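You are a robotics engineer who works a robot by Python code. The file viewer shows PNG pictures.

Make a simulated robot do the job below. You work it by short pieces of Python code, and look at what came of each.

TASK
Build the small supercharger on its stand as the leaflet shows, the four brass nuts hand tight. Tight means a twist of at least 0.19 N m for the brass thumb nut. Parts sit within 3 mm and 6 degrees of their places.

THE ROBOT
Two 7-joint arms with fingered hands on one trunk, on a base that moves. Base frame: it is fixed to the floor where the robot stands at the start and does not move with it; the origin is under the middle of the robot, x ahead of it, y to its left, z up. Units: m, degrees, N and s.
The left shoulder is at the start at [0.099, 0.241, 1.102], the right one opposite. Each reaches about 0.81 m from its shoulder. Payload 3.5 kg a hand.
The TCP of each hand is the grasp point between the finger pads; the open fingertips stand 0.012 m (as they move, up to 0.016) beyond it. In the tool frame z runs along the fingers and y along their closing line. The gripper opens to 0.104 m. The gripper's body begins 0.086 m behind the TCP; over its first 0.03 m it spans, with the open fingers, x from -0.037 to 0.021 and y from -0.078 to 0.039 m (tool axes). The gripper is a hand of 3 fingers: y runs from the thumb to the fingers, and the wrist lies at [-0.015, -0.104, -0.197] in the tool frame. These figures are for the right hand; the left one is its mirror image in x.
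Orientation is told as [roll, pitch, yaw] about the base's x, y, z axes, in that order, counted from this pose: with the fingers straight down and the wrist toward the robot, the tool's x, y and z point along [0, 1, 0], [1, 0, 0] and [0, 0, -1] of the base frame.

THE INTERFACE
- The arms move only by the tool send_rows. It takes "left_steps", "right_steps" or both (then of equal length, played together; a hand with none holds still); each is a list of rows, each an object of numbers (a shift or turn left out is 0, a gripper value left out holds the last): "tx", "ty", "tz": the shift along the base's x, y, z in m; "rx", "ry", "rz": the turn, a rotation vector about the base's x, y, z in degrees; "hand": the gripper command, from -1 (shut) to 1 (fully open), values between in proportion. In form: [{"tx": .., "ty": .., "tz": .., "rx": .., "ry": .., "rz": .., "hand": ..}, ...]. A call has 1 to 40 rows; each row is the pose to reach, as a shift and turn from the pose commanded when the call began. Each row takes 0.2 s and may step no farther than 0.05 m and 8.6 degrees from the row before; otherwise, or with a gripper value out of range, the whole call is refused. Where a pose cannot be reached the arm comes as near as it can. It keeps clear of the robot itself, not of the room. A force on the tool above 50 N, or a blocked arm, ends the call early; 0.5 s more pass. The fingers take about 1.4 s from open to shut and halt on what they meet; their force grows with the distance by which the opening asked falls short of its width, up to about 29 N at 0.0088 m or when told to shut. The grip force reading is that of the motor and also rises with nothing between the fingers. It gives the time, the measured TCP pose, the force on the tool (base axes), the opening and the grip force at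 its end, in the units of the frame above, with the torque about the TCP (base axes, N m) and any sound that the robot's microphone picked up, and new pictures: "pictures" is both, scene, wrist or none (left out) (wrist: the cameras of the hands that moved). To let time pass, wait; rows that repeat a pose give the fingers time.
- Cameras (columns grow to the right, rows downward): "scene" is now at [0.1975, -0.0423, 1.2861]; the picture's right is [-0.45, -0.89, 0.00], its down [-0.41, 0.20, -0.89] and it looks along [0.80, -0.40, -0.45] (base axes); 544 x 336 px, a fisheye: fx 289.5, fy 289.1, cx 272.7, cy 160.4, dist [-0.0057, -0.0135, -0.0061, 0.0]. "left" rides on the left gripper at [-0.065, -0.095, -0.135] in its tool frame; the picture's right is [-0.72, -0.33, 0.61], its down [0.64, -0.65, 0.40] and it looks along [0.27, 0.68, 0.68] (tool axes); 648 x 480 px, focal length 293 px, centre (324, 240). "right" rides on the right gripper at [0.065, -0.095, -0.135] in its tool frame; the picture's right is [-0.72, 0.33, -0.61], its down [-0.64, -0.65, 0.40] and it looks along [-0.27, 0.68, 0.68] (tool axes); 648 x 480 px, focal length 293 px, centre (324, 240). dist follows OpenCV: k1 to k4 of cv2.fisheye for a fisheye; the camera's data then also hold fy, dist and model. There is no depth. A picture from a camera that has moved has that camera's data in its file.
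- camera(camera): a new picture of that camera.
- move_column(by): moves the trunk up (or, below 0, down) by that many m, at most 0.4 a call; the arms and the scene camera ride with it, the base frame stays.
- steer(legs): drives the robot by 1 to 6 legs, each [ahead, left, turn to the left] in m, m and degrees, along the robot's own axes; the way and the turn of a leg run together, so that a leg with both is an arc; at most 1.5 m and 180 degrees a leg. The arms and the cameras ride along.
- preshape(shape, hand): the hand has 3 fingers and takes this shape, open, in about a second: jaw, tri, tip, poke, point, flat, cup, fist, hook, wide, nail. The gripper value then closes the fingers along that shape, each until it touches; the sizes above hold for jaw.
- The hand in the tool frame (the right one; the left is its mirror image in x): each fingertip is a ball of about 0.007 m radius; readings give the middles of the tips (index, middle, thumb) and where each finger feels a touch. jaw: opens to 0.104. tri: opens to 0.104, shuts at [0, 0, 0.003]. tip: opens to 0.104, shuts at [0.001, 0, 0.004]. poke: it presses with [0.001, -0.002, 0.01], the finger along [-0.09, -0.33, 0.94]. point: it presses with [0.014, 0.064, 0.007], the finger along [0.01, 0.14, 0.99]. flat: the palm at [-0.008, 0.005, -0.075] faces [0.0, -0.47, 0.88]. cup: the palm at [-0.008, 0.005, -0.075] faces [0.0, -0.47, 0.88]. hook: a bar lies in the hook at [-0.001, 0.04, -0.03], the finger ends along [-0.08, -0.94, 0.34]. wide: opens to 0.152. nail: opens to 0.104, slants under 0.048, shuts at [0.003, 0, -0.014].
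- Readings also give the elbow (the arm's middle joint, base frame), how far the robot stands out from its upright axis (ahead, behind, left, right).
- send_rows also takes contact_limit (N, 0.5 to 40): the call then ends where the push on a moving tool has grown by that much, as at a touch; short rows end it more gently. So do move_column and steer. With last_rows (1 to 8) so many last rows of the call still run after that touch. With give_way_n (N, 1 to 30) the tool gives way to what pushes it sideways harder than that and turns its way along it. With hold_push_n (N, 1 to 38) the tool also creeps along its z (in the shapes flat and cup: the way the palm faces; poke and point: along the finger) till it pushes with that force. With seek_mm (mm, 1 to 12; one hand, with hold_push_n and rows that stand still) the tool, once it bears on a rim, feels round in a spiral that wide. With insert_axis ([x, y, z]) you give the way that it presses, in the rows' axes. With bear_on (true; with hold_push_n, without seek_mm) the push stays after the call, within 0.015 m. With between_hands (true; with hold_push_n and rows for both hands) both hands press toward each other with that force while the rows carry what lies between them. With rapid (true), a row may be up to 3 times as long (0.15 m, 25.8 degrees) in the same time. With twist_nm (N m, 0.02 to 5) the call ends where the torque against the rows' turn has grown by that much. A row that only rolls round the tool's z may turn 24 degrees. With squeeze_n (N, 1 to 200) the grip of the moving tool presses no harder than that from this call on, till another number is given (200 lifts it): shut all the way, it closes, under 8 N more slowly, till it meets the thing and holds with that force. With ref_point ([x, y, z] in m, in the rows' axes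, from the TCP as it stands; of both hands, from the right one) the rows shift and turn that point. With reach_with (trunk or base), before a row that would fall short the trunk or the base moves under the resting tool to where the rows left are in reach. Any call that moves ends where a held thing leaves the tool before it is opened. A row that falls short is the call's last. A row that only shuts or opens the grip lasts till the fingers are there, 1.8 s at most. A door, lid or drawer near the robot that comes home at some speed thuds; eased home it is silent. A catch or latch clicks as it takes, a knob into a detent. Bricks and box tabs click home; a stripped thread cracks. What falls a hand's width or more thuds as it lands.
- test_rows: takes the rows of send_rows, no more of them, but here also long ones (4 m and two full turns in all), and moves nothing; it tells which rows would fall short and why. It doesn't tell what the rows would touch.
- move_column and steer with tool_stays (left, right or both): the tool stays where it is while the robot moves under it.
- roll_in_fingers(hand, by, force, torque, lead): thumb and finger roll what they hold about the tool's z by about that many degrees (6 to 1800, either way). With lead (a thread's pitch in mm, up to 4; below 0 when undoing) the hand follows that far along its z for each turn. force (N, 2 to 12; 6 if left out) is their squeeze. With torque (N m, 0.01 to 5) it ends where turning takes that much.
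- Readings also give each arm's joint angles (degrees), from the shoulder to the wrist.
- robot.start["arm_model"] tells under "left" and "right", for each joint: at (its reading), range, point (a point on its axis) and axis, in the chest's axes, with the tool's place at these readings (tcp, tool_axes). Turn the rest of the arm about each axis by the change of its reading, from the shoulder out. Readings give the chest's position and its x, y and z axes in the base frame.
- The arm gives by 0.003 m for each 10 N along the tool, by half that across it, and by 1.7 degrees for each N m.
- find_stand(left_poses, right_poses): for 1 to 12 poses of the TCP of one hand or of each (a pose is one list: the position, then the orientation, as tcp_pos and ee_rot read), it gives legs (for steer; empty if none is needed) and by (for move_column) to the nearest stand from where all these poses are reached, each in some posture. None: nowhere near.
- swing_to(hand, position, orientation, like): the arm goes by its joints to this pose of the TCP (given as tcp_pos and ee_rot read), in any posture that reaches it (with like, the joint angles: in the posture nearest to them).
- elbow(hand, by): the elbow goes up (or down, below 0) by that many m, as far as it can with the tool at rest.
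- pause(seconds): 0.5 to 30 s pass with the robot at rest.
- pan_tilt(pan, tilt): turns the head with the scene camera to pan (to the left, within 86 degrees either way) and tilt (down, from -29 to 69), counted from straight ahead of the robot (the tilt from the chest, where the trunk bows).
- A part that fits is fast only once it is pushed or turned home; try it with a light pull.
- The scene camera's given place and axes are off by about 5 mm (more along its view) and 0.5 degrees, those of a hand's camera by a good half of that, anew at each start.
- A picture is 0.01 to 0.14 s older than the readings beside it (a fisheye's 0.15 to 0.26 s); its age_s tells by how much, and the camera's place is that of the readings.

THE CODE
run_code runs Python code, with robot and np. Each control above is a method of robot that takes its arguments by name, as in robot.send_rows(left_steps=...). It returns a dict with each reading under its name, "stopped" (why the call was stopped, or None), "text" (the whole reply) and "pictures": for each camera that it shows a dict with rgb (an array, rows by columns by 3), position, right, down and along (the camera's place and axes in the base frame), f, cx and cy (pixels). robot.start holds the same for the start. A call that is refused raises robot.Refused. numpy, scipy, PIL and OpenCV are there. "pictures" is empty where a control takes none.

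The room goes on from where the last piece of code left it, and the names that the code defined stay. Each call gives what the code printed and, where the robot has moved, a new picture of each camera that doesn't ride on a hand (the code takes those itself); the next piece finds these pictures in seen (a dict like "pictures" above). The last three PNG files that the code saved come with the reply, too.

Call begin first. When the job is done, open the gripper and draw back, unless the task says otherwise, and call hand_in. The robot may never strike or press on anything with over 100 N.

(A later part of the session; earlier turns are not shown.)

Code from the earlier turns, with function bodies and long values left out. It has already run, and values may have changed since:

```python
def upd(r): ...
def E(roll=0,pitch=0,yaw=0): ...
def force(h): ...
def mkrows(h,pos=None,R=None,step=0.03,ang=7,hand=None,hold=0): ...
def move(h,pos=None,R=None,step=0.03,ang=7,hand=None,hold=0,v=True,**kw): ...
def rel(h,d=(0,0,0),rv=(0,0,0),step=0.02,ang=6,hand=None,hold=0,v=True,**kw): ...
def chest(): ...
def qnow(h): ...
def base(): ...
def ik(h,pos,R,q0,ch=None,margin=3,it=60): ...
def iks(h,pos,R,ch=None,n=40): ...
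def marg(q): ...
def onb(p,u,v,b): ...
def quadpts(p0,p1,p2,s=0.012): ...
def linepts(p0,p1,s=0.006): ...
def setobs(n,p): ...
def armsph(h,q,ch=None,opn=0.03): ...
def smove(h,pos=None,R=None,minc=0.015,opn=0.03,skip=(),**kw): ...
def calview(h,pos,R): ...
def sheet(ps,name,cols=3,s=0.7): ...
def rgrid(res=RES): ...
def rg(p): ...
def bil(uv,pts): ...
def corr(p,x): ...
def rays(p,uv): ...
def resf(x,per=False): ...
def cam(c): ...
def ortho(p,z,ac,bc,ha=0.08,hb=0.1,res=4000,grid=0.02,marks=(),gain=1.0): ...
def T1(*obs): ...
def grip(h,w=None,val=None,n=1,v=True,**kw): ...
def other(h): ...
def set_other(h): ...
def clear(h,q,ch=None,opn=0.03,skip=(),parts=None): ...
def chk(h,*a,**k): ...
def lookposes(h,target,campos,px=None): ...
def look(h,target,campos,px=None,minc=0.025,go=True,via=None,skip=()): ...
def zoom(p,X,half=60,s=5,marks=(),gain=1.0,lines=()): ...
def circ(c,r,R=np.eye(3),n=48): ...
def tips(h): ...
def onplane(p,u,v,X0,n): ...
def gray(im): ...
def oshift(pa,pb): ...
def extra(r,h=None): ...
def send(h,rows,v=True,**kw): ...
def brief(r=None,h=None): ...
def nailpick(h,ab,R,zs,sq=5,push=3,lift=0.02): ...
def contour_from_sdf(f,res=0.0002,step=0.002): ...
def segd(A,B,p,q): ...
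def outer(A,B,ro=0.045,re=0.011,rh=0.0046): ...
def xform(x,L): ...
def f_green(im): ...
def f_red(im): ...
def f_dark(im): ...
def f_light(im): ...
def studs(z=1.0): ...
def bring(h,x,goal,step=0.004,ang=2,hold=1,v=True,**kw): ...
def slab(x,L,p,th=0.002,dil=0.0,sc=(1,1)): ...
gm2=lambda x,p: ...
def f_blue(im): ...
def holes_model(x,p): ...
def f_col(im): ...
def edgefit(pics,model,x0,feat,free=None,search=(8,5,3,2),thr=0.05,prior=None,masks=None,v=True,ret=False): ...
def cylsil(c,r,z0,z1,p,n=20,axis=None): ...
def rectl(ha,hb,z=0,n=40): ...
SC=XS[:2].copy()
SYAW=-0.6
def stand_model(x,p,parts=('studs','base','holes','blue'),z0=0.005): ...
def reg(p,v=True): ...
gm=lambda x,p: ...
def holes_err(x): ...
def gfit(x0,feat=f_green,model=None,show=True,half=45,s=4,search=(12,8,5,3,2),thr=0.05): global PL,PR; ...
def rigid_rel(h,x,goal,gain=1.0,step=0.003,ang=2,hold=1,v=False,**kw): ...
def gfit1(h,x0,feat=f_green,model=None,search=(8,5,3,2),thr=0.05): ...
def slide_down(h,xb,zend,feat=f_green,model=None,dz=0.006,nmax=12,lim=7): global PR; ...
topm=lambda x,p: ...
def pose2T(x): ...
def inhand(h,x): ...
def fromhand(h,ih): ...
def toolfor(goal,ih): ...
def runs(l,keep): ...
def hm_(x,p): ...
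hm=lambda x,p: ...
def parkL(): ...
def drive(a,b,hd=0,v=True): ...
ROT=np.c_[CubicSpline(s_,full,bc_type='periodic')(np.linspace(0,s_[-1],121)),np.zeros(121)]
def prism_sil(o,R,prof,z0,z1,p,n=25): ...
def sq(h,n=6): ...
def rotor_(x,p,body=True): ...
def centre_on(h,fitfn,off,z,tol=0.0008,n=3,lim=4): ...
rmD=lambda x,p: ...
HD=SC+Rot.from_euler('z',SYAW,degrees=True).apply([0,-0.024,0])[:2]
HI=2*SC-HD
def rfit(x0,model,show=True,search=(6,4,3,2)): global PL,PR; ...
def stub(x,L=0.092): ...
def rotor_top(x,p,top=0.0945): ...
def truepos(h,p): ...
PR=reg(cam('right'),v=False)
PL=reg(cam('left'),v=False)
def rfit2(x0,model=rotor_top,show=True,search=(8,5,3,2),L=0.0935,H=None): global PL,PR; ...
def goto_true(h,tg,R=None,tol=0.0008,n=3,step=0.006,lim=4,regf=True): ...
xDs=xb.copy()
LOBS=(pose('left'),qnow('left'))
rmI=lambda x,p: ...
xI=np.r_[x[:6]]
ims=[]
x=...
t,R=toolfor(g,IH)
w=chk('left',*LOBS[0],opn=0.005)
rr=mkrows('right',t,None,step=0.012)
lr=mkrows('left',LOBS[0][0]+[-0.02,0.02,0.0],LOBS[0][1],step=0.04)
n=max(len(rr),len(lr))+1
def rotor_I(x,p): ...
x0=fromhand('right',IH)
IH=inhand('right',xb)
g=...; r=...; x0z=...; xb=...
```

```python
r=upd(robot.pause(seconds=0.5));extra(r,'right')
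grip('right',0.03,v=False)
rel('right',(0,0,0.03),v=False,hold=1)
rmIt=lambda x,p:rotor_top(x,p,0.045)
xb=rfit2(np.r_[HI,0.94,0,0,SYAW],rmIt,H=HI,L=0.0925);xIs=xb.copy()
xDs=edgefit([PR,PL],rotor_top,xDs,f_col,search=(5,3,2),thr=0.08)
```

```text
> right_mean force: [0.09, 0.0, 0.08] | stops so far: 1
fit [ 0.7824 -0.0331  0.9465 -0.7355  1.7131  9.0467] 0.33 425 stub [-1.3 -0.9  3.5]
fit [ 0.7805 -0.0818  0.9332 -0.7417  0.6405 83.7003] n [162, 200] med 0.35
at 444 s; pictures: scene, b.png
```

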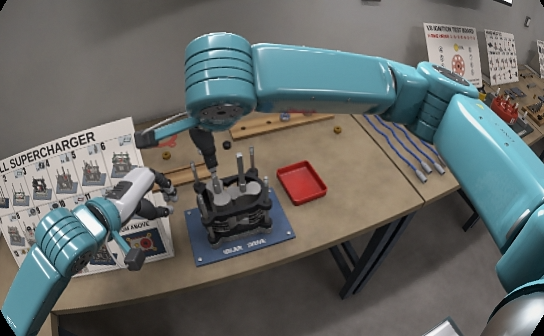

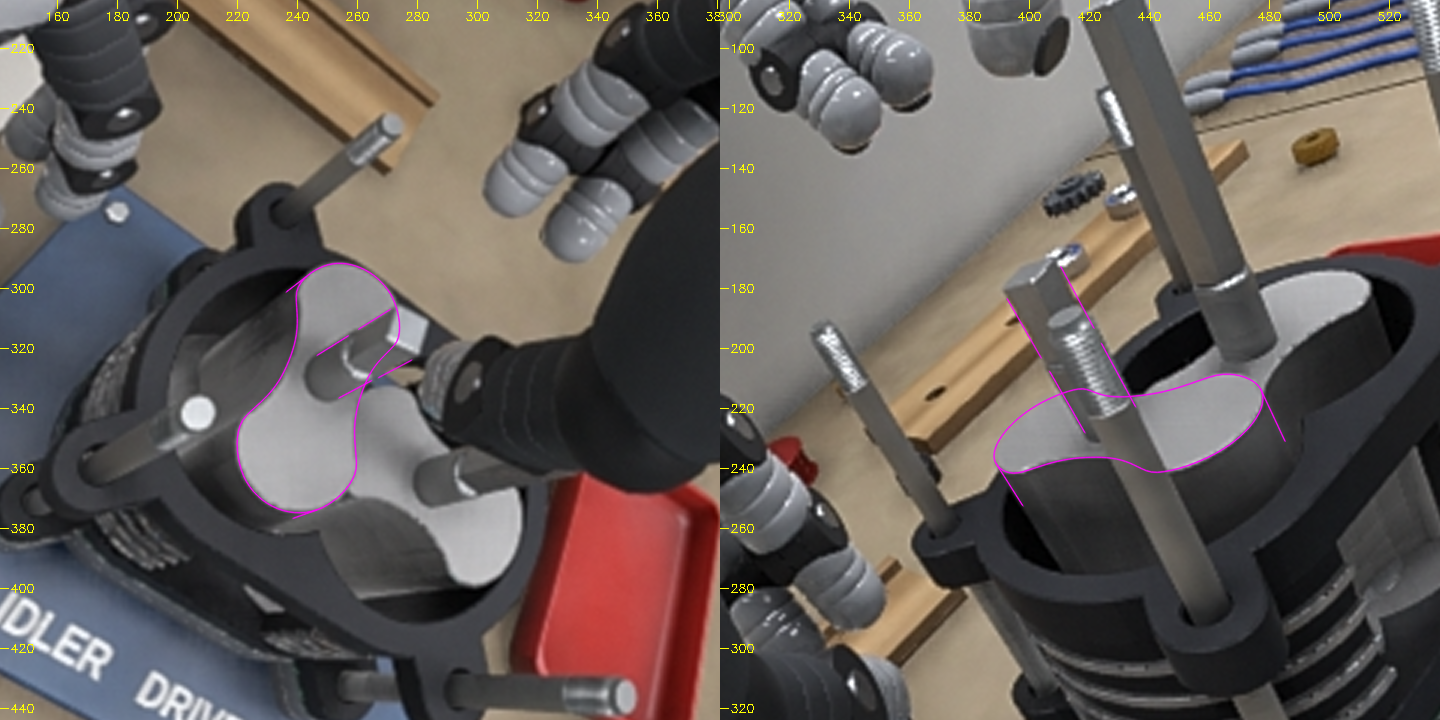

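```python
o,Ro=pose2T(xb);tg=o+Ro[:,2]*0.014+[-0.003,0.001,0]
grip('right',0.028,v=False)
goto_true('right',tg+[0,0,0.045],E(0,0,5),n=1)
goto_true('right',tg,E(0,0,5),tol=0.0012)
r=grip('right',val=-1,n=1,squeeze_n=12);brief(r,'right')
x0z=[0.945]
xb=rfit2(xb,rotor_I,H=HI,L=0.0925,search=(5,3,2))
g=np.r_[HI,xb[2]+0.001,0,0,SYAW]
r=rigid_rel('right',xb,g,step=0.002,ang=2.5,v=True)
xb=rfit2(g,rotor_I,H=HI,L=0.0925,search=(6,4,3,2))
```

```text
goto err [ -0.3  -1.3 -36.6] 0
  goto err [ 0.5 -0.2 -1.1] 1
w 0.0 gf 11.4 tips [[0.0063, -0.005, 0.0005], [-0.0105, 0.0159, 0.0048], [-0.0029, -0.001, 0.001]] {}
r [ 0.7745 -0.0329  0.9634] [-0.2 -0.2  4.7] F [-15.8  -4.9  14.4] M [-0.07  0.03 -0.26] w 0.0 gf 11.4 q [ 80  26 -84 111  40 -87  78] 
fit [ 0.7852 -0.0342  0.9445 -1.1126 -0.2145 14.6865] 0.43 345 stub [ 4.8 -2.   1.5]
r [ 0.7633 -0.0275  0.9667] [  1.3   0.3 -10.6] F [-9.9 -2.8  3.3] M [-0.11 -0.32 -0.21] w 0.0 gf 12.2 q [ 79  21 -82 110  38 -99  92] 
   > right_touch: [-, [-0.0078, 0.0196, -0.0131], -] | right joints allow a turn about the tool's z of: [100.0, -230.0] | stops so far: 1
fit [ 0.7815 -0.0315  0.9483 -0.9241  3.0554 10.8171] 0.35 368 stub [-4.3 -0.1  5.4]
at 454 s; pictures: scene, b.png
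```

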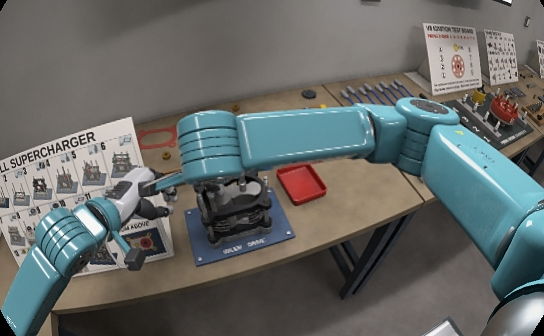

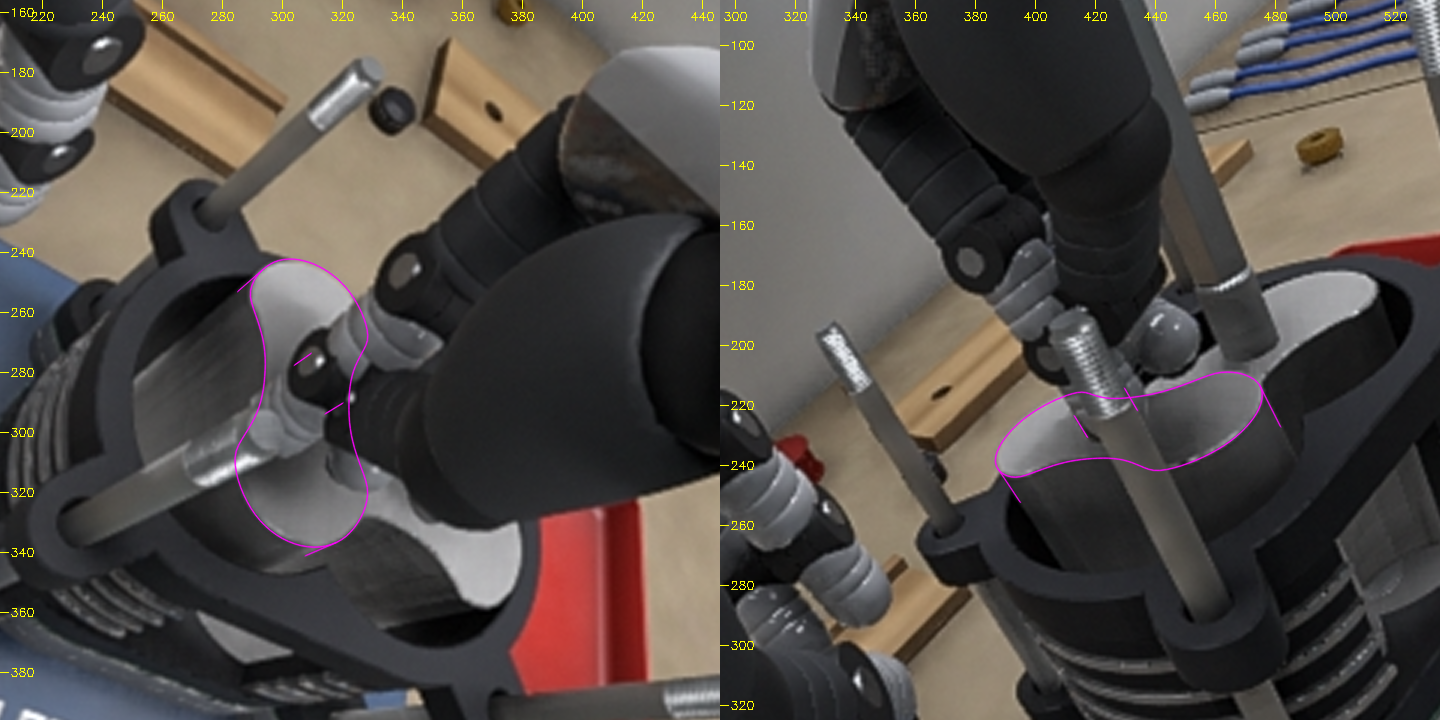

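```python
r=grip('right',0.04,n=2);brief(r,'right')
rel('right',(0.005,0,0.06),(0,0,8),step=0.01,hold=1,contact_limit=6)
r=upd(robot.preshape(shape='tip',hand='right'));grip('right',0.024)
xb=rfit2(np.r_[HI,0.948,0,1,9],rmIt,H=HI,L=0.0925);xIs=xb.copy()
xDs=edgefit([PR,PL],rotor_top,xDs,f_col,search=(5,3,2),thr=0.08)
```

```text
w 0.0424 gf 0.0 tips [[0.01, 0.0282, 0.0037], [-0.0091, 0.0291, 0.0045], [0.0002, -0.0283, 0.0029]] {}
r [ 0.7639 -0.0293  0.966 ] [  1.4   0.3 -10.4] F [ 1.9 -0.3  1.1] M [-0.02 -0.02  0.02] w 0.0424 gf 0.0 q [ 79  21 -82 111  38 -99  93] 
r [ 0.7732 -0.0286  1.0228] [ 1.3  0.4 -2.4] F [-0.7  0.5  0.7] M [-0.01 -0.   -0.03] w 0.0408 gf 0.1 q [ 84  23 -76 111  45 -98  82] 
   > right joints allow a turn about the tool's z of: [120.0, -180.0] | stops so far: 1
w 0.0229 gf 0.0 tips [[0.0006, 0.0183, 0.0031], [-0.0099, -0.0038, -0.0467], [0.0001, -0.0204, 0.0023]] {}
fit [ 0.7823 -0.0337  0.9466 -0.9187  2.388  12.9787] 0.31 406 stub [-2.4 -2.2  3.7]
fit [ 0.7802 -0.081   0.9341 -1.1556  0.6173 74.6961] n [121, 189] med 0.36
at 463 s; pictures: scene, b.png
```

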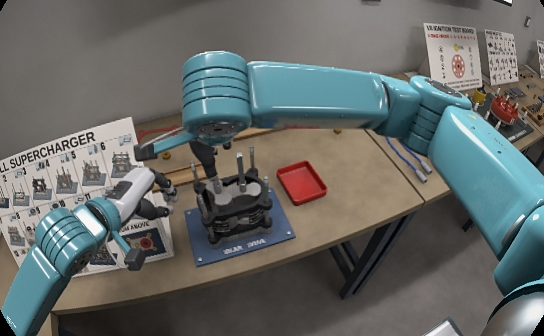

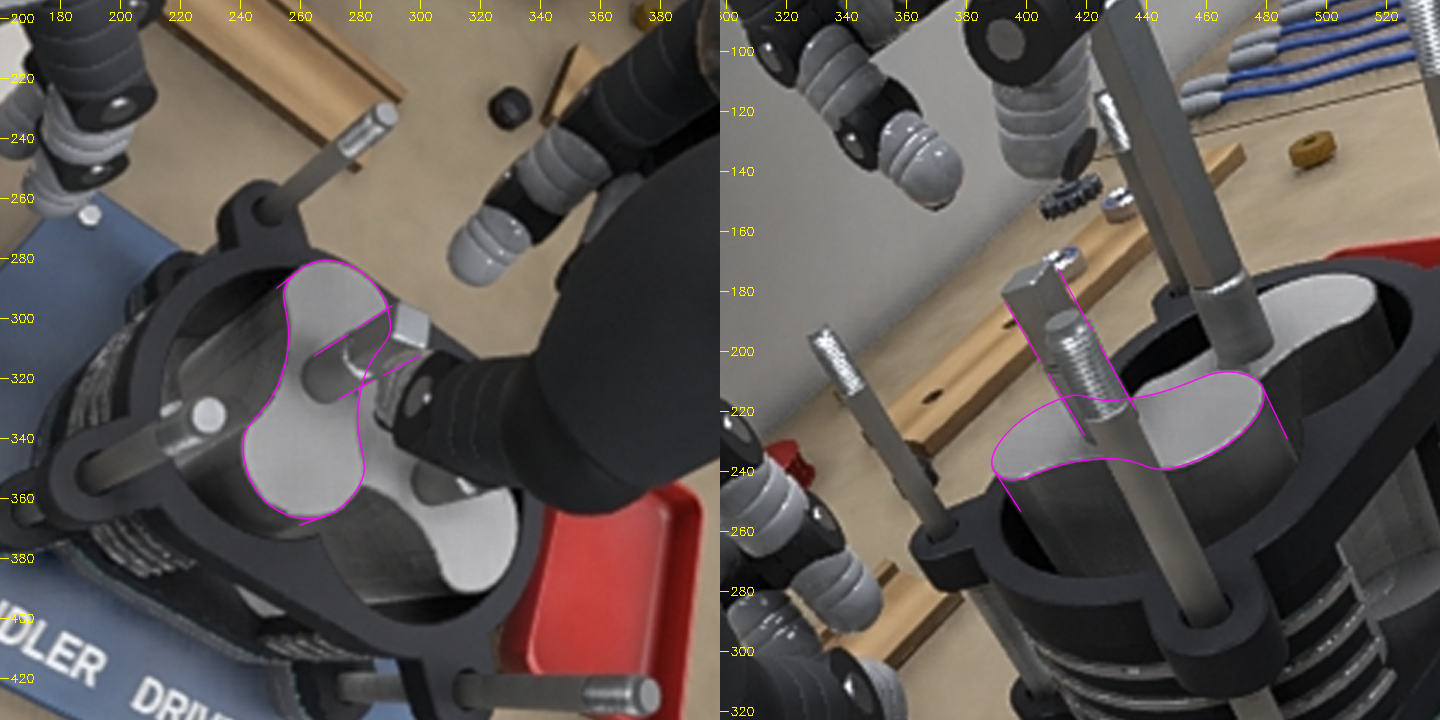

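```python
o,Ro=pose2T(xb);tg=o+Ro[:,2]*0.0315+[0.001,-0.0005,0];print(tg)
goto_true('right',tg+[0,0,0.03],E(0,0,13),n=2,tol=0.001)
goto_true('right',tg,E(0,0,13),tol=0.0008,n=4)
r=grip('right',val=-1,n=1,squeeze_n=11);brief(r,'right')
xb=rfit2(xb,rotor_I2:=(lambda x,p:rotor_top(x,p,0.03)),H=HI,L=0.094,search=(5,3,2))
```

```text
[ 0.7845 -0.0334  0.9781]
  goto err [ 0.5 -1.6 -1.5] 1
  goto err [ 0.   0.6 -0.2] 1
w 0.0045 gf 8.4 tips [[0.0011, 0.0125, 0.0042], [-0.009, -0.003, -0.0465], [0.0005, -0.0096, 0.0035]] {}
r [ 0.7829 -0.0339  0.9828] [-0.3  0.1 13. ] F [1.1 0.5 7.3] M [ 0.1  -0.14 -0.05] w 0.0045 gf 8.4 q [ 80  28 -79 110  44 -83  67] 
fit [ 0.7824 -0.0339  0.946  -1.2145  2.6551 13.4329] 0.36 434 stub [-2.6 -3.   1.6]
at 468 s; pictures: scene, b.png
```

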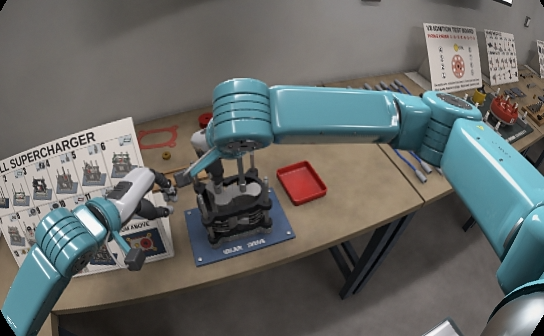

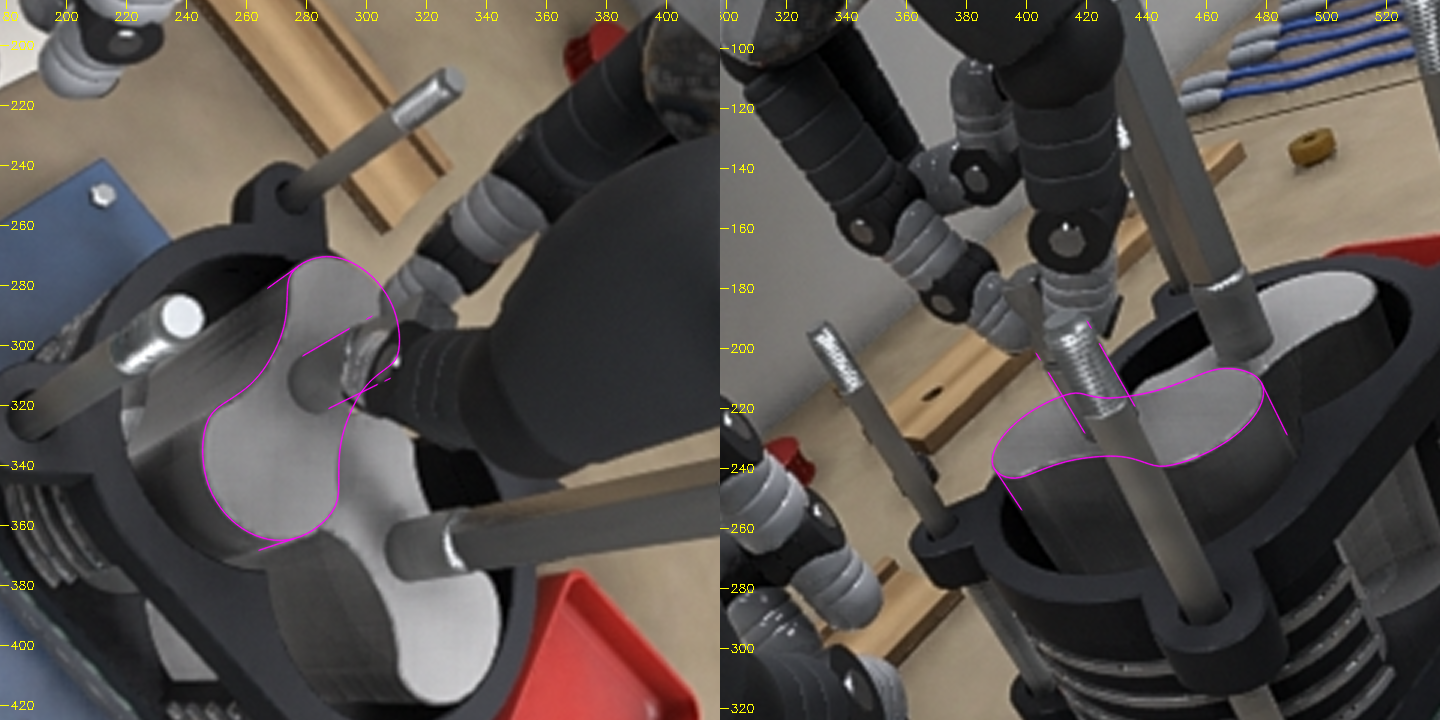

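```python
g=np.r_[HI,xb[2]+0.006,0,0,xb[5]]
r=rigid_rel('right',xb,g,step=0.003,ang=1.5,v=True)
xb=rfit2(g,rotor_I2,H=HI,L=0.094,search=(6,4,3,2))
```

```text
r [ 0.7804 -0.0352  0.9891] [ 1.  -2.5 13.2] F [1.4 2.7 4.8] M [ 0.02 -0.08  0.  ] w 0.0014 gf 11.5 q [ 80  30 -79 113  41 -82  68] 
   > right_touch: [[0.0021, 0.0094, 0.0036], -, [0.0004, 0.0006, 0.0019]] | right joints allow a turn about the tool's z of: [120.0, -200.0] | stops so far: 1
fit [ 0.7824 -0.0348  0.9457 -0.1752  2.6215 15.2969] 0.32 418 stub [-2.9 -2.4  1.3]
at 470 s; pictures: scene, b.png
```

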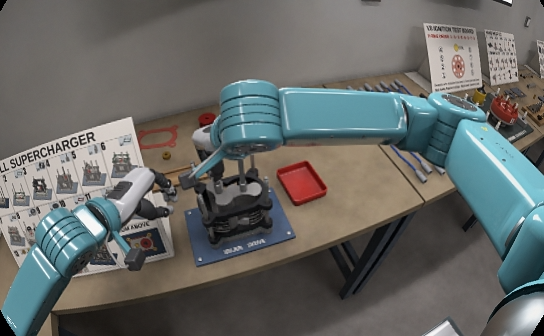

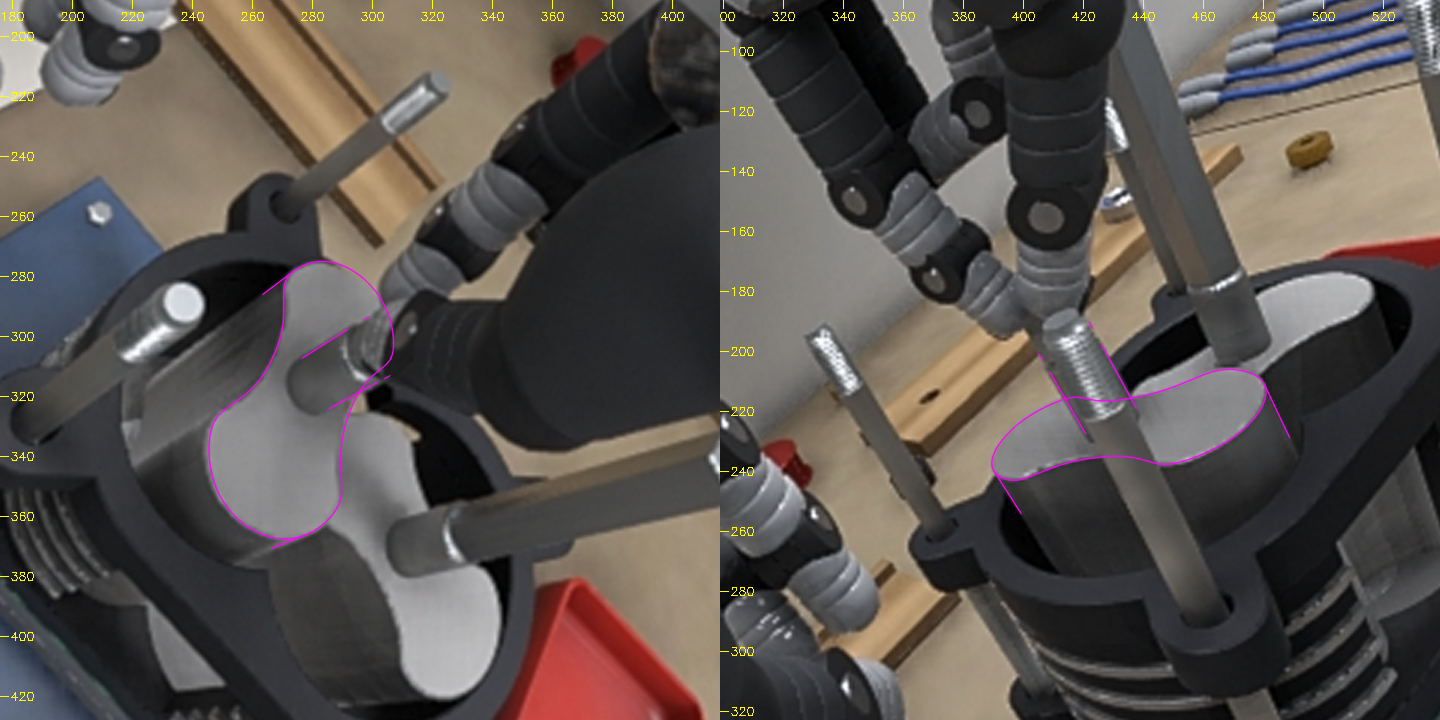

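```python
for i in range(4):
    r=rel('right',(-0.003,-0.001,-0.001),step=0.002,hold=1)
    xb=rfit2(xb,rotor_I2,H=HI,L=0.094,search=(6,4,3,2))
    if xb[2]<0.94 or np.linalg.norm(force('right'))>12 or r['right_width']<0.0005:break
```

```text
r [ 0.7784 -0.0347  0.9875] [ 1.  -2.7 13.2] F [3.2 1.8 7.1] M [ 0.06 -0.08  0.02] w 0.0015 gf 11.1 q [ 79  30 -79 114  41 -82  69] 
   > right_touch: [[0.0019, 0.0105, 0.004], -, [0.0003, 0.0011, 0.0021]] | right joints allow a turn about the tool's z of: [120.0, -200.0] | stops so far: 1
fit [ 0.7813 -0.0347  0.9462 -0.2769  2.2597 15.1451] 0.39 424 stub [-3.4 -2.3  1.7]
r [ 0.7744 -0.0371  0.9855] [ 1.1 -2.7 13.1] F [5.4 2.  5. ] M [ 0.01 -0.11 -0.04] w 0.0014 gf 11.4 q [ 79  30 -79 115  41 -82  69] 
   > right_touch: [[-0.0002, 0.0114, 0.0054], -, [0.0003, 0.0019, 0.0014]] | right joints allow a turn about the tool's z of: [120.0, -210.0] | stops so far: 1
fit [ 0.7797 -0.0354  0.9465 -0.588   0.5048 14.6328] 0.39 408 stub [-2.1 -2.7  2. ]
r [ 0.7744 -0.038   0.9856] [ 0.9 -2.7 13.1] F [7.9 3.7 6. ] M [ 0.02 -0.08  0.02] w 0.0015 gf 10.9 q [ 79  31 -79 116  40 -82  69] 
   > right_touch: [[-0.0007, 0.0125, 0.0051], -, [0.0014, 0.0022, 0.0002]] | right joints allow a turn about the tool's z of: [120.0, -210.0] | stops so far: 1
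fit [ 0.779  -0.0354  0.9475 -0.1336 -0.1898 14.5684] 0.42 403 stub [-1.9 -1.7  3. ]
r [ 0.7724 -0.0386  0.9869] [ 1.  -3.  13.1] F [10.   3.8  7.3] M [ 0.04 -0.14  0.01] w 0.0023 gf 10.5 q [ 79  31 -79 116  40 -82  70] 
   > right_touch: [[0.0002, 0.0136, 0.0053], -, [-0.0001, 0.0043, 0.0012]] | right joints allow a turn about the tool's z of: [120.0, -210.0] | stops so far: 1
fit [ 0.7789 -0.036   0.9471  0.4019 -0.9353 14.2585] 0.39 400 stub [-1.  -1.2  2.6]
at 473 s; pictures: scene, b.png
```

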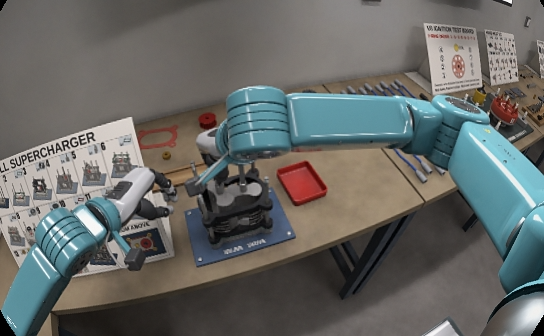

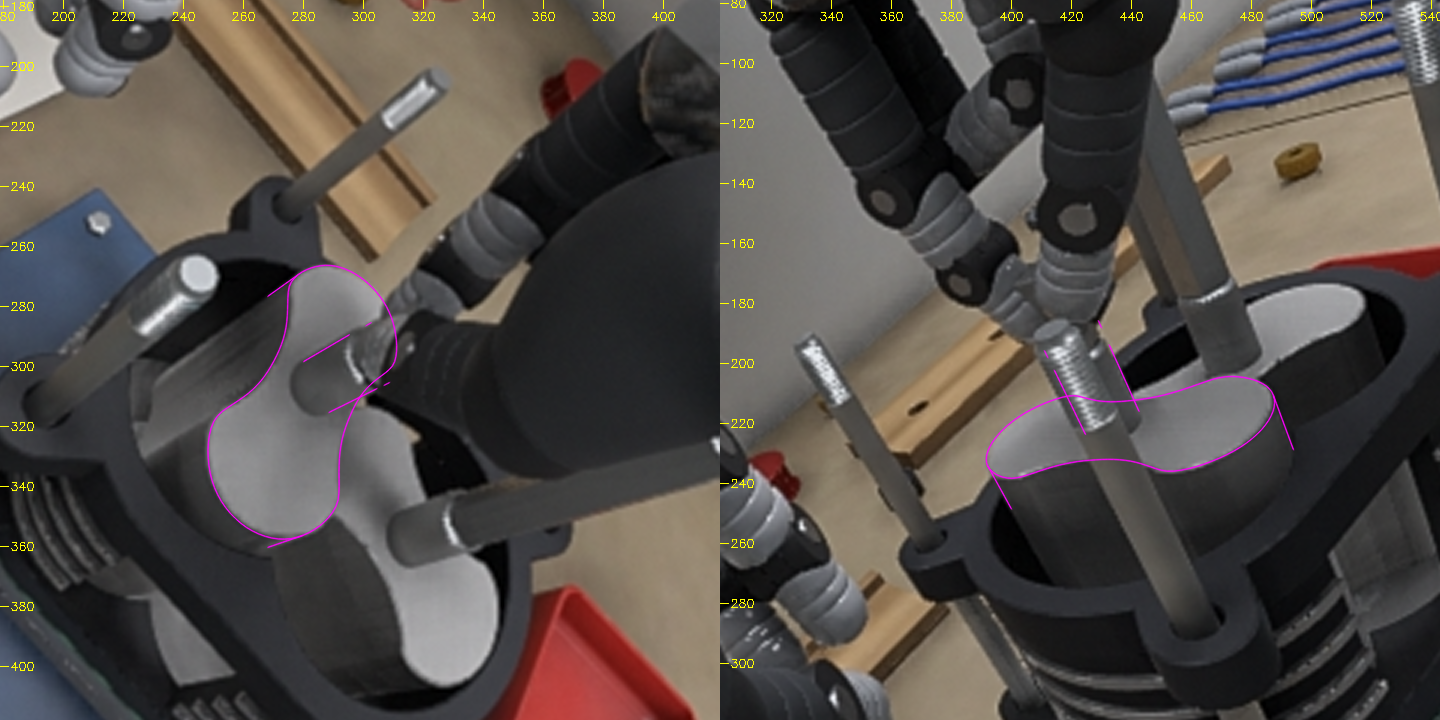

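```python
r=rel('right',(-0.002,-0.003,0),step=0.002,hold=1)
xb=rfit2(xb,rotor_I2,H=HI,L=0.094,search=(6,4,3,2))
for i in range(3):
    if xb[2]<0.94:break
    r=rel('right',(0.004,0.002,-0.0005),step=0.002,hold=1)
    xb=rfit2(xb,rotor_I2,H=HI,L=0.094,search=(6,4,3,2))
```

```text
r [ 0.7647 -0.043   0.9802] [ 0.9 -2.3 13.1] F [ 0.3 -0.6 -0.3] M [ 0.   -0.04  0.  ] w 0.0009 gf 11.2 q [ 78  32 -79 117  40 -83  70] STOP stopped in row 3 (right hand): the held thing left the tool; the commanded pose is now the measured one
   > right joints allow a turn about the tool's z of: [120.0, -210.0] | stops so far: 1 | stopped in row 3 (right hand): the held thing left the tool; the commanded pose is now the measured one
fit [ 0.7825 -0.0332  0.9321  0.212  -0.3167 10.0343] 0.22 431 stub [  1.7   1.1 -12.4]
at 474 s; pictures: scene, b.png
```

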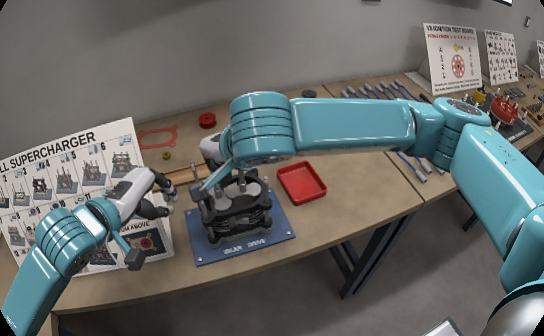

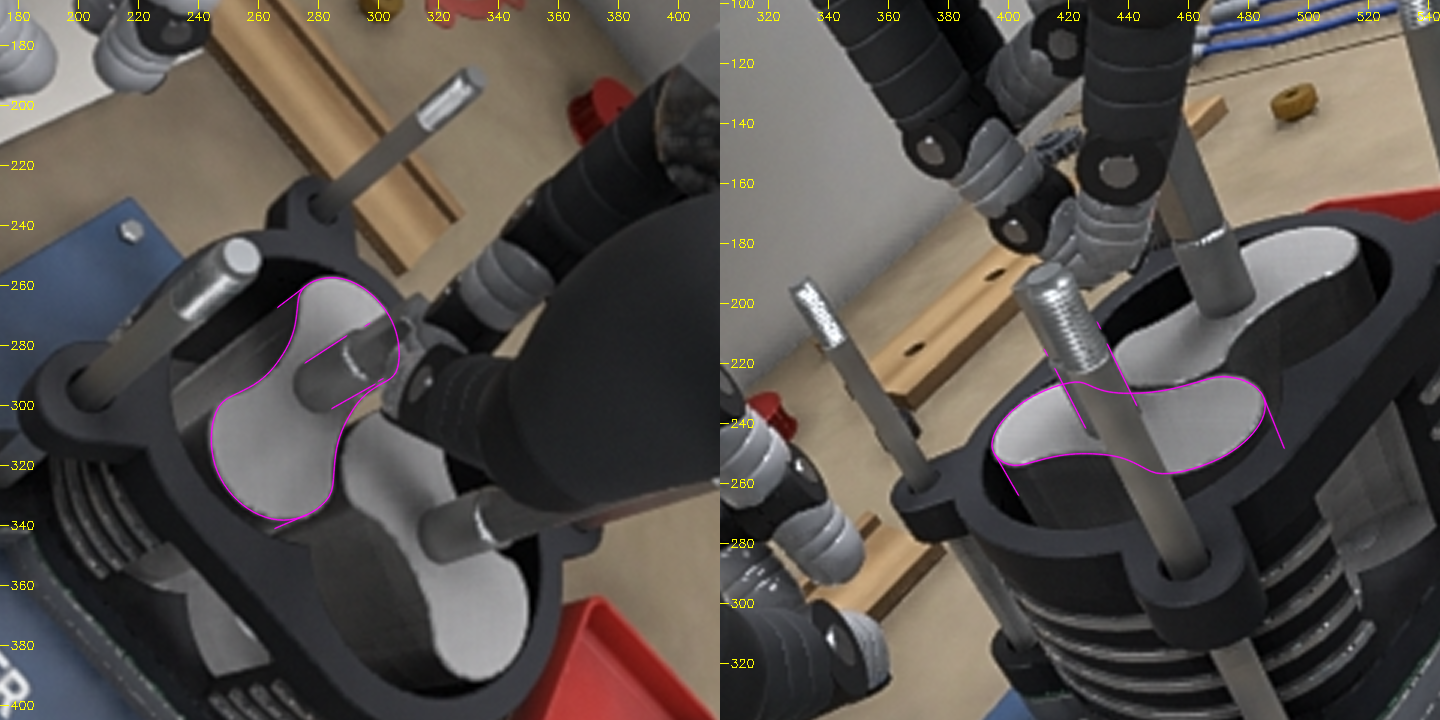

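```python
rel('right',(0,0.003,0.07),step=0.01,v=False,hold=1)
grip('right',0.024,v=False)
def rotors_yaw():
    global xDs,xIs,PR,PL
    PR=reg(cam('right'),v=False);PL=reg(cam('left'),v=False);out=[]
    for x0,m in((xDs,rotor_top),(xIs,rmIt)):
        b=[edgefit([PR,PL],m,x0+[0,0,0,0,0,d],f_col,search=(5,3,2),thr=0.08,ret=True,v=False) for d in(0,-7,7)]
        b=max(b,key=lambda b:b[2]*(1-b[1]*0.5));print(b);out.append(b[0])
    xDs,xIs=out
xIs=xb.copy();xDs=np.r_[HD,0.932,0,0,78];rotors_yaw()
def turn_shaft(xy,z,y0,y1,sq=6):
    goto_true('right',np.r_[xy+[0.001,0],1.045],E(0,0,y0),n=1,lim=None)
    goto_true('right',np.r_[xy+[0.001,0],z],E(0,0,y0),n=4,tol=0.001)
    r=grip('right',val=-1,n=1,squeeze_n=sq,v=False);brief(r,'right');extra(r,'right')
    rel('right',(0,0,0),(0,0,y1-y0),ang=2,hold=2)
    grip('right',0.024,v=False)
    rel('right',(0,0,1.045-z),step=0.012,v=False,hold=1)
turn_shaft(HD,1.014,xDs[5]-90,SYAW+3)
goto_true('right',np.r_[HI,1.045],E(0,0,0),n=1,lim=None)
rotors_yaw()
sheet([zoom(p,np.r_[SC,0.94],120,3,lines=rotor_top(xDs,p)+rmIt(xIs,p)) for p in(PR,PL)],'b.png',2,1)
```

```text
(array([ 0.7813, -0.0825,  0.9316, -1.3627,  0.7276, 75.2297]), 0.36132099288811703, 396)
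(array([ 0.7812, -0.0336,  0.9319, -0.123 , -1.4206, 10.1255]), 0.33593392889819756, 428)
  goto err [ 14.8 -42.9  -4.8] 0
  goto err [-0.5  0.3  0.4] 2
r [ 0.7808 -0.0832  1.0127] [  0.1  -0.1 -14.7] F [ 0.1  0.1 -0.5] M [-0.03 -0.02 -0.03] w 0.0059 gf 5.9 q [  84   28  -78  113   45 -102   90] 
   > right_mean force: [0.34, -0.4, 0.26] | right_touch: [[0.0028, 0.0038, 0.0042], -, [0.001, -0.0055, 0.0038]] | right joints allow a turn about the tool's z of: [100.0, -230.0] | stops so far: 1
r [ 0.7815 -0.0829  1.0136] [-0.4  0.2  2.4] F [ 0.2 -0.3  1.1] M [-0.02 -0.02 -0.01] w 0.0051 gf 6.0 q [ 84  34 -78 115  47 -90  74] 
   > right_mean force: [0.25, -0.14, 0.63] | right_touch: [[0.0019, 0.004, 0.0039], -, [0.0009, -0.0061, 0.0026]] | right joints allow a turn about the tool's z of: [120.0, -210.0] | stops so far: 1
  goto err [-0.3 48.6  1. ] 0
(array([ 0.781 , -0.0819,  0.9315, -0.7463,  0.8917, 85.0312]), 0.32344352957764666, 400)
(array([ 0.7815, -0.0337,  0.9317, -0.905 , -1.5206, 10.1101]), 0.355484961126037, 423)
at 491 s; pictures: scene, b.png
```

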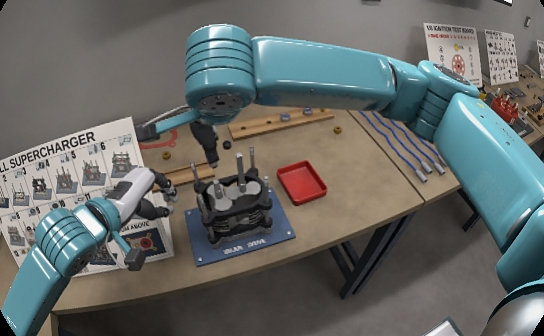

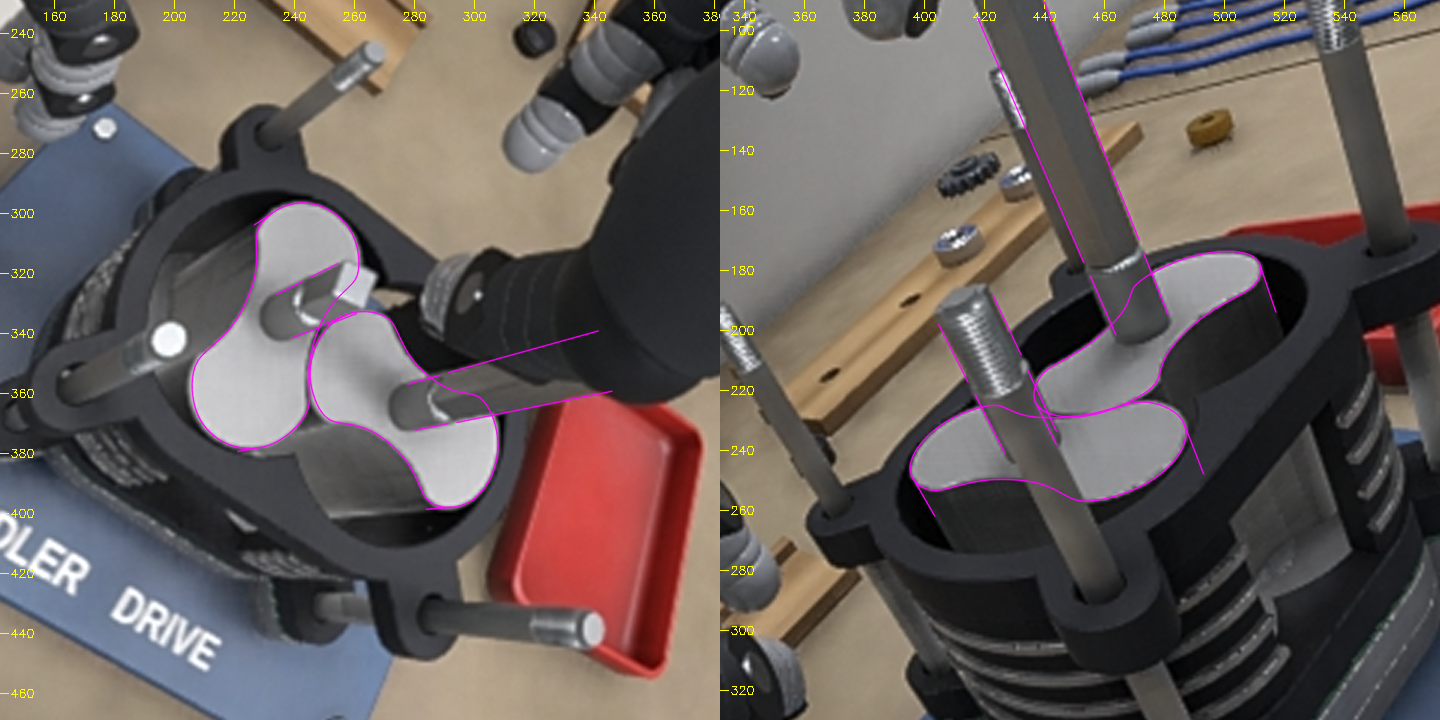

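```python
turn_shaft(HI,0.969,xIs[5],SYAW-6)
turn_shaft(HD,1.014,xDs[5]-90,SYAW+6)
goto_true('right',np.r_[HI,1.045],E(0,0,0),n=1,lim=None)
xIs[5]=2;xDs[5]=88
rotors_yaw()
sheet([zoom(p,np.r_[SC,0.94],120,3,lines=rotor_top(xDs,p)+rmIt(xIs,p)) for p in(PR,PL)],'b.png',2,1)
```

```text
goto err [-0.6 -1.3 -0. ] 0
  goto err [-0.7  0.1  0.3] 2
r [ 0.78   -0.0345  0.9717] [ 0.2 -0.3 10.2] F [ 0.7 -0.2  2.6] M [0.01 0.   0.  ] w 0.0001 gf 5.9 q [ 80  28 -81 111  41 -83  71] 
   > right_mean force: [0.88, -0.14, 2.68] | right_touch: [[0.0018, 0.0029, 0.0031], -, [0.0001, -0.0068, 0.0036]] | right joints allow a turn about the tool's z of: [130.0, -170.0] | stops so far: 1
r [ 0.7822 -0.0353  0.971 ] [ 0.2 -0.4 -6.3] F [ 0.5 -0.6  2.5] M [-0.01 -0.    0.  ] w 0.0001 gf 5.8 q [ 80  22 -82 109  38 -95  86] 
   > right_mean force: [0.37, -0.2, 2.19] | right_touch: [[0.0011, 0.0027, 0.0041], -, [-0.0007, -0.0069, 0.0029]] | right joints allow a turn about the tool's z of: [110.0, -180.0] | stops so far: 1
  goto err [ -2.5 -47.1   1.5] 0
  goto err [-0.9  0.4 -0.1] 1
r [ 0.7812 -0.0824  1.0129] [ 0.1  0.1 -5.3] F [-0.6  0.   0.4] M [-0.01 -0.    0.03] w 0.0084 gf 5.8 q [ 83  31 -77 115  45 -96  81] 
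   > right_mean force: [-0.21, -0.02, -0.03] | right_touch: [[0.0006, 0.006, 0.0038], -, [-0.0008, -0.0047, 0.0021]] | right joints allow a turn about the tool's z of: [110.0, -220.0] | stops so far: 1
r [ 0.7805 -0.0825  1.0146] [-0.2  0.2  5.3] F [ 0.1 -0.9 -0.7] M [-0.01 -0.01 -0.07] w 0.0077 gf 5.9 q [ 83  34 -76 116  47 -89  71] 
   > right_mean force: [-0.04, -0.73, 0.23] | right_touch: [[0.0012, 0.0055, 0.0037], -, [-0.0005, -0.004, 0.003]] | right joints allow a turn about the tool's z of: [120.0, -210.0] | stops so far: 1
  goto err [-1.4 46.8 -0.1] 0
(array([ 0.7811, -0.0818,  0.9316, -0.6131,  0.8122, 86.2576]), 0.35628990007398004, 396)
(array([ 0.781 , -0.0339,  0.9319, -0.685 , -1.3962,  8.2464]), 0.38125471819621315, 425)
at 515 s; pictures: scene, b.png
```

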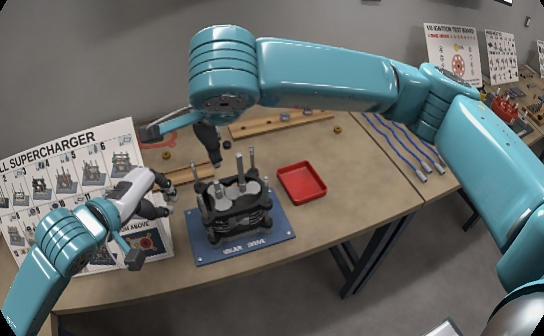

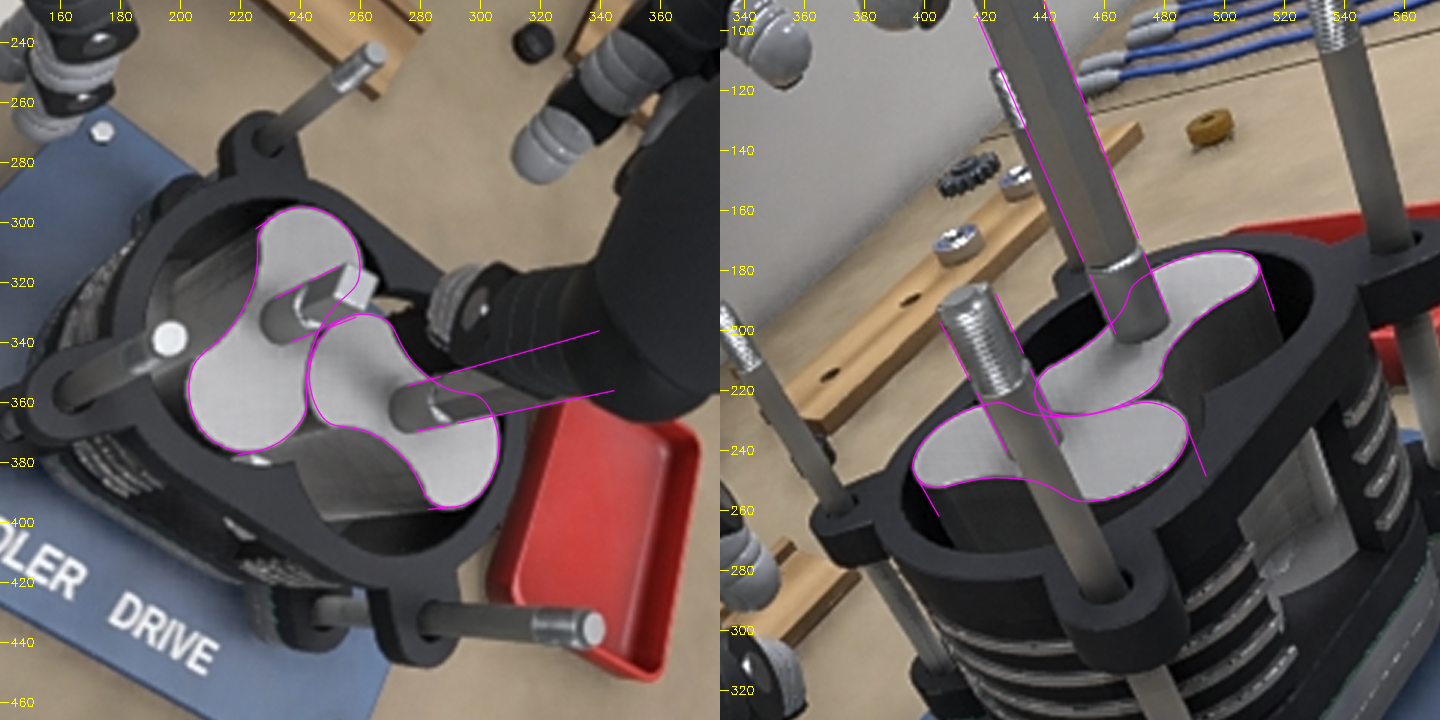

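```python
def turn_fb(xy,z,xr,model,goal,sq=8,maxlag=28):
    y0=(xr[5]+45)%90-45
    goto_true('right',np.r_[xy+[0.001,0],1.045],E(0,0,y0),n=1,lim=None)
    goto_true('right',np.r_[xy+[0.001,0],z],E(0,0,y0),n=4,tol=0.001)
    r=grip('right',val=-1,n=1,squeeze_n=sq,v=False);brief(r,'right')
    tot=0;x=xr.copy();s=np.sign(goal-x[5])
    for i in range(12):
        e=goal-x[5]
        if e*s<0.7 or abs(tot-(x[5]-xr[5]))>maxlag:break
        d=s*(6 if i==0 else np.clip(abs(e),1.5,4));tot+=d
        r=rel('right',(0,0,0),(0,0,d),ang=2,hold=1,v=False)
        pr=reg(cam('right'),v=False);pl=reg(cam('left'),v=False)
        x=edgefit([pr,pl],model,x,f_col,search=(4,3,2),thr=0.08,v=False);print(round(tot,1),x[5].round(1),force('right').round(1),r['right_width'],end=' | ')
        if np.linalg.norm(force('right'))>9:break
    grip('right',0.024,v=False)
    rel('right',(0,0,1.045-z),step=0.012,v=False,hold=1);print()
    return x
xIs=turn_fb(HI,0.968,xIs,lambda x,p:rotor_top(x,p,0.03),SYAW)
xDs=turn_fb(HD,1.014,xDs,lambda x,p:rotor_top(x,p,0.07),90+SYAW)
goto_true('right',np.r_[HI,1.045],E(0,0,0),n=1,lim=None)
rotors_yaw()
sheet([zoom(p,np.r_[SC,0.94],120,3,lines=rotor_top(xDs,p)+rmIt(xIs,p)) for p in(PR,PL)],'b.png',2,1)
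```

```text
goto err [-0.2  0.9  0.2] 0
  goto err [-0.7 -0.1  0.2] 3
r [ 0.7807 -0.0326  0.9733] [ 0.2 -0.4  8.2] F [1.4 1.6 2.6] M [0.01 0.12 0.03] w 0.0062 gf 8.3 q [ 79  27 -81 111  41 -85  72] 
-6.0 8.8 [ 2.8  0.9 18.1] 0.0062 | 
  goto err [  0.5 -48.7  -1.3] 0
  goto err [-0.4  0.9  0.1] 1
r [ 0.7797 -0.0827  1.0139] [-0.   0.2 -3.9] F [ 0.2 -0.7  0.3] M [ 0.02 -0.02 -0.03] w 0.0035 gf 8.2 q [ 81  31 -75 115  44 -96  78] 
6.0 86.6 [ 0.2 -0.   0. ] 0.0026 | 8.8 87.7 [ 0.2 -0.2 -0.1] 0.0027 | 10.4 89.4 [0.4 0.3 0. ] 0.0027 | 
  goto err [-0.1 47.6  0.1] 0
(array([ 0.7813, -0.0821,  0.9315, -0.6824,  0.9798, 90.2896]), 0.33391619846113263, 396)
(array([ 0.7809, -0.034 ,  0.9319, -0.8583, -1.4491,  8.1816]), 0.345232100013118, 426)
at 541 s; pictures: scene, b.png
```

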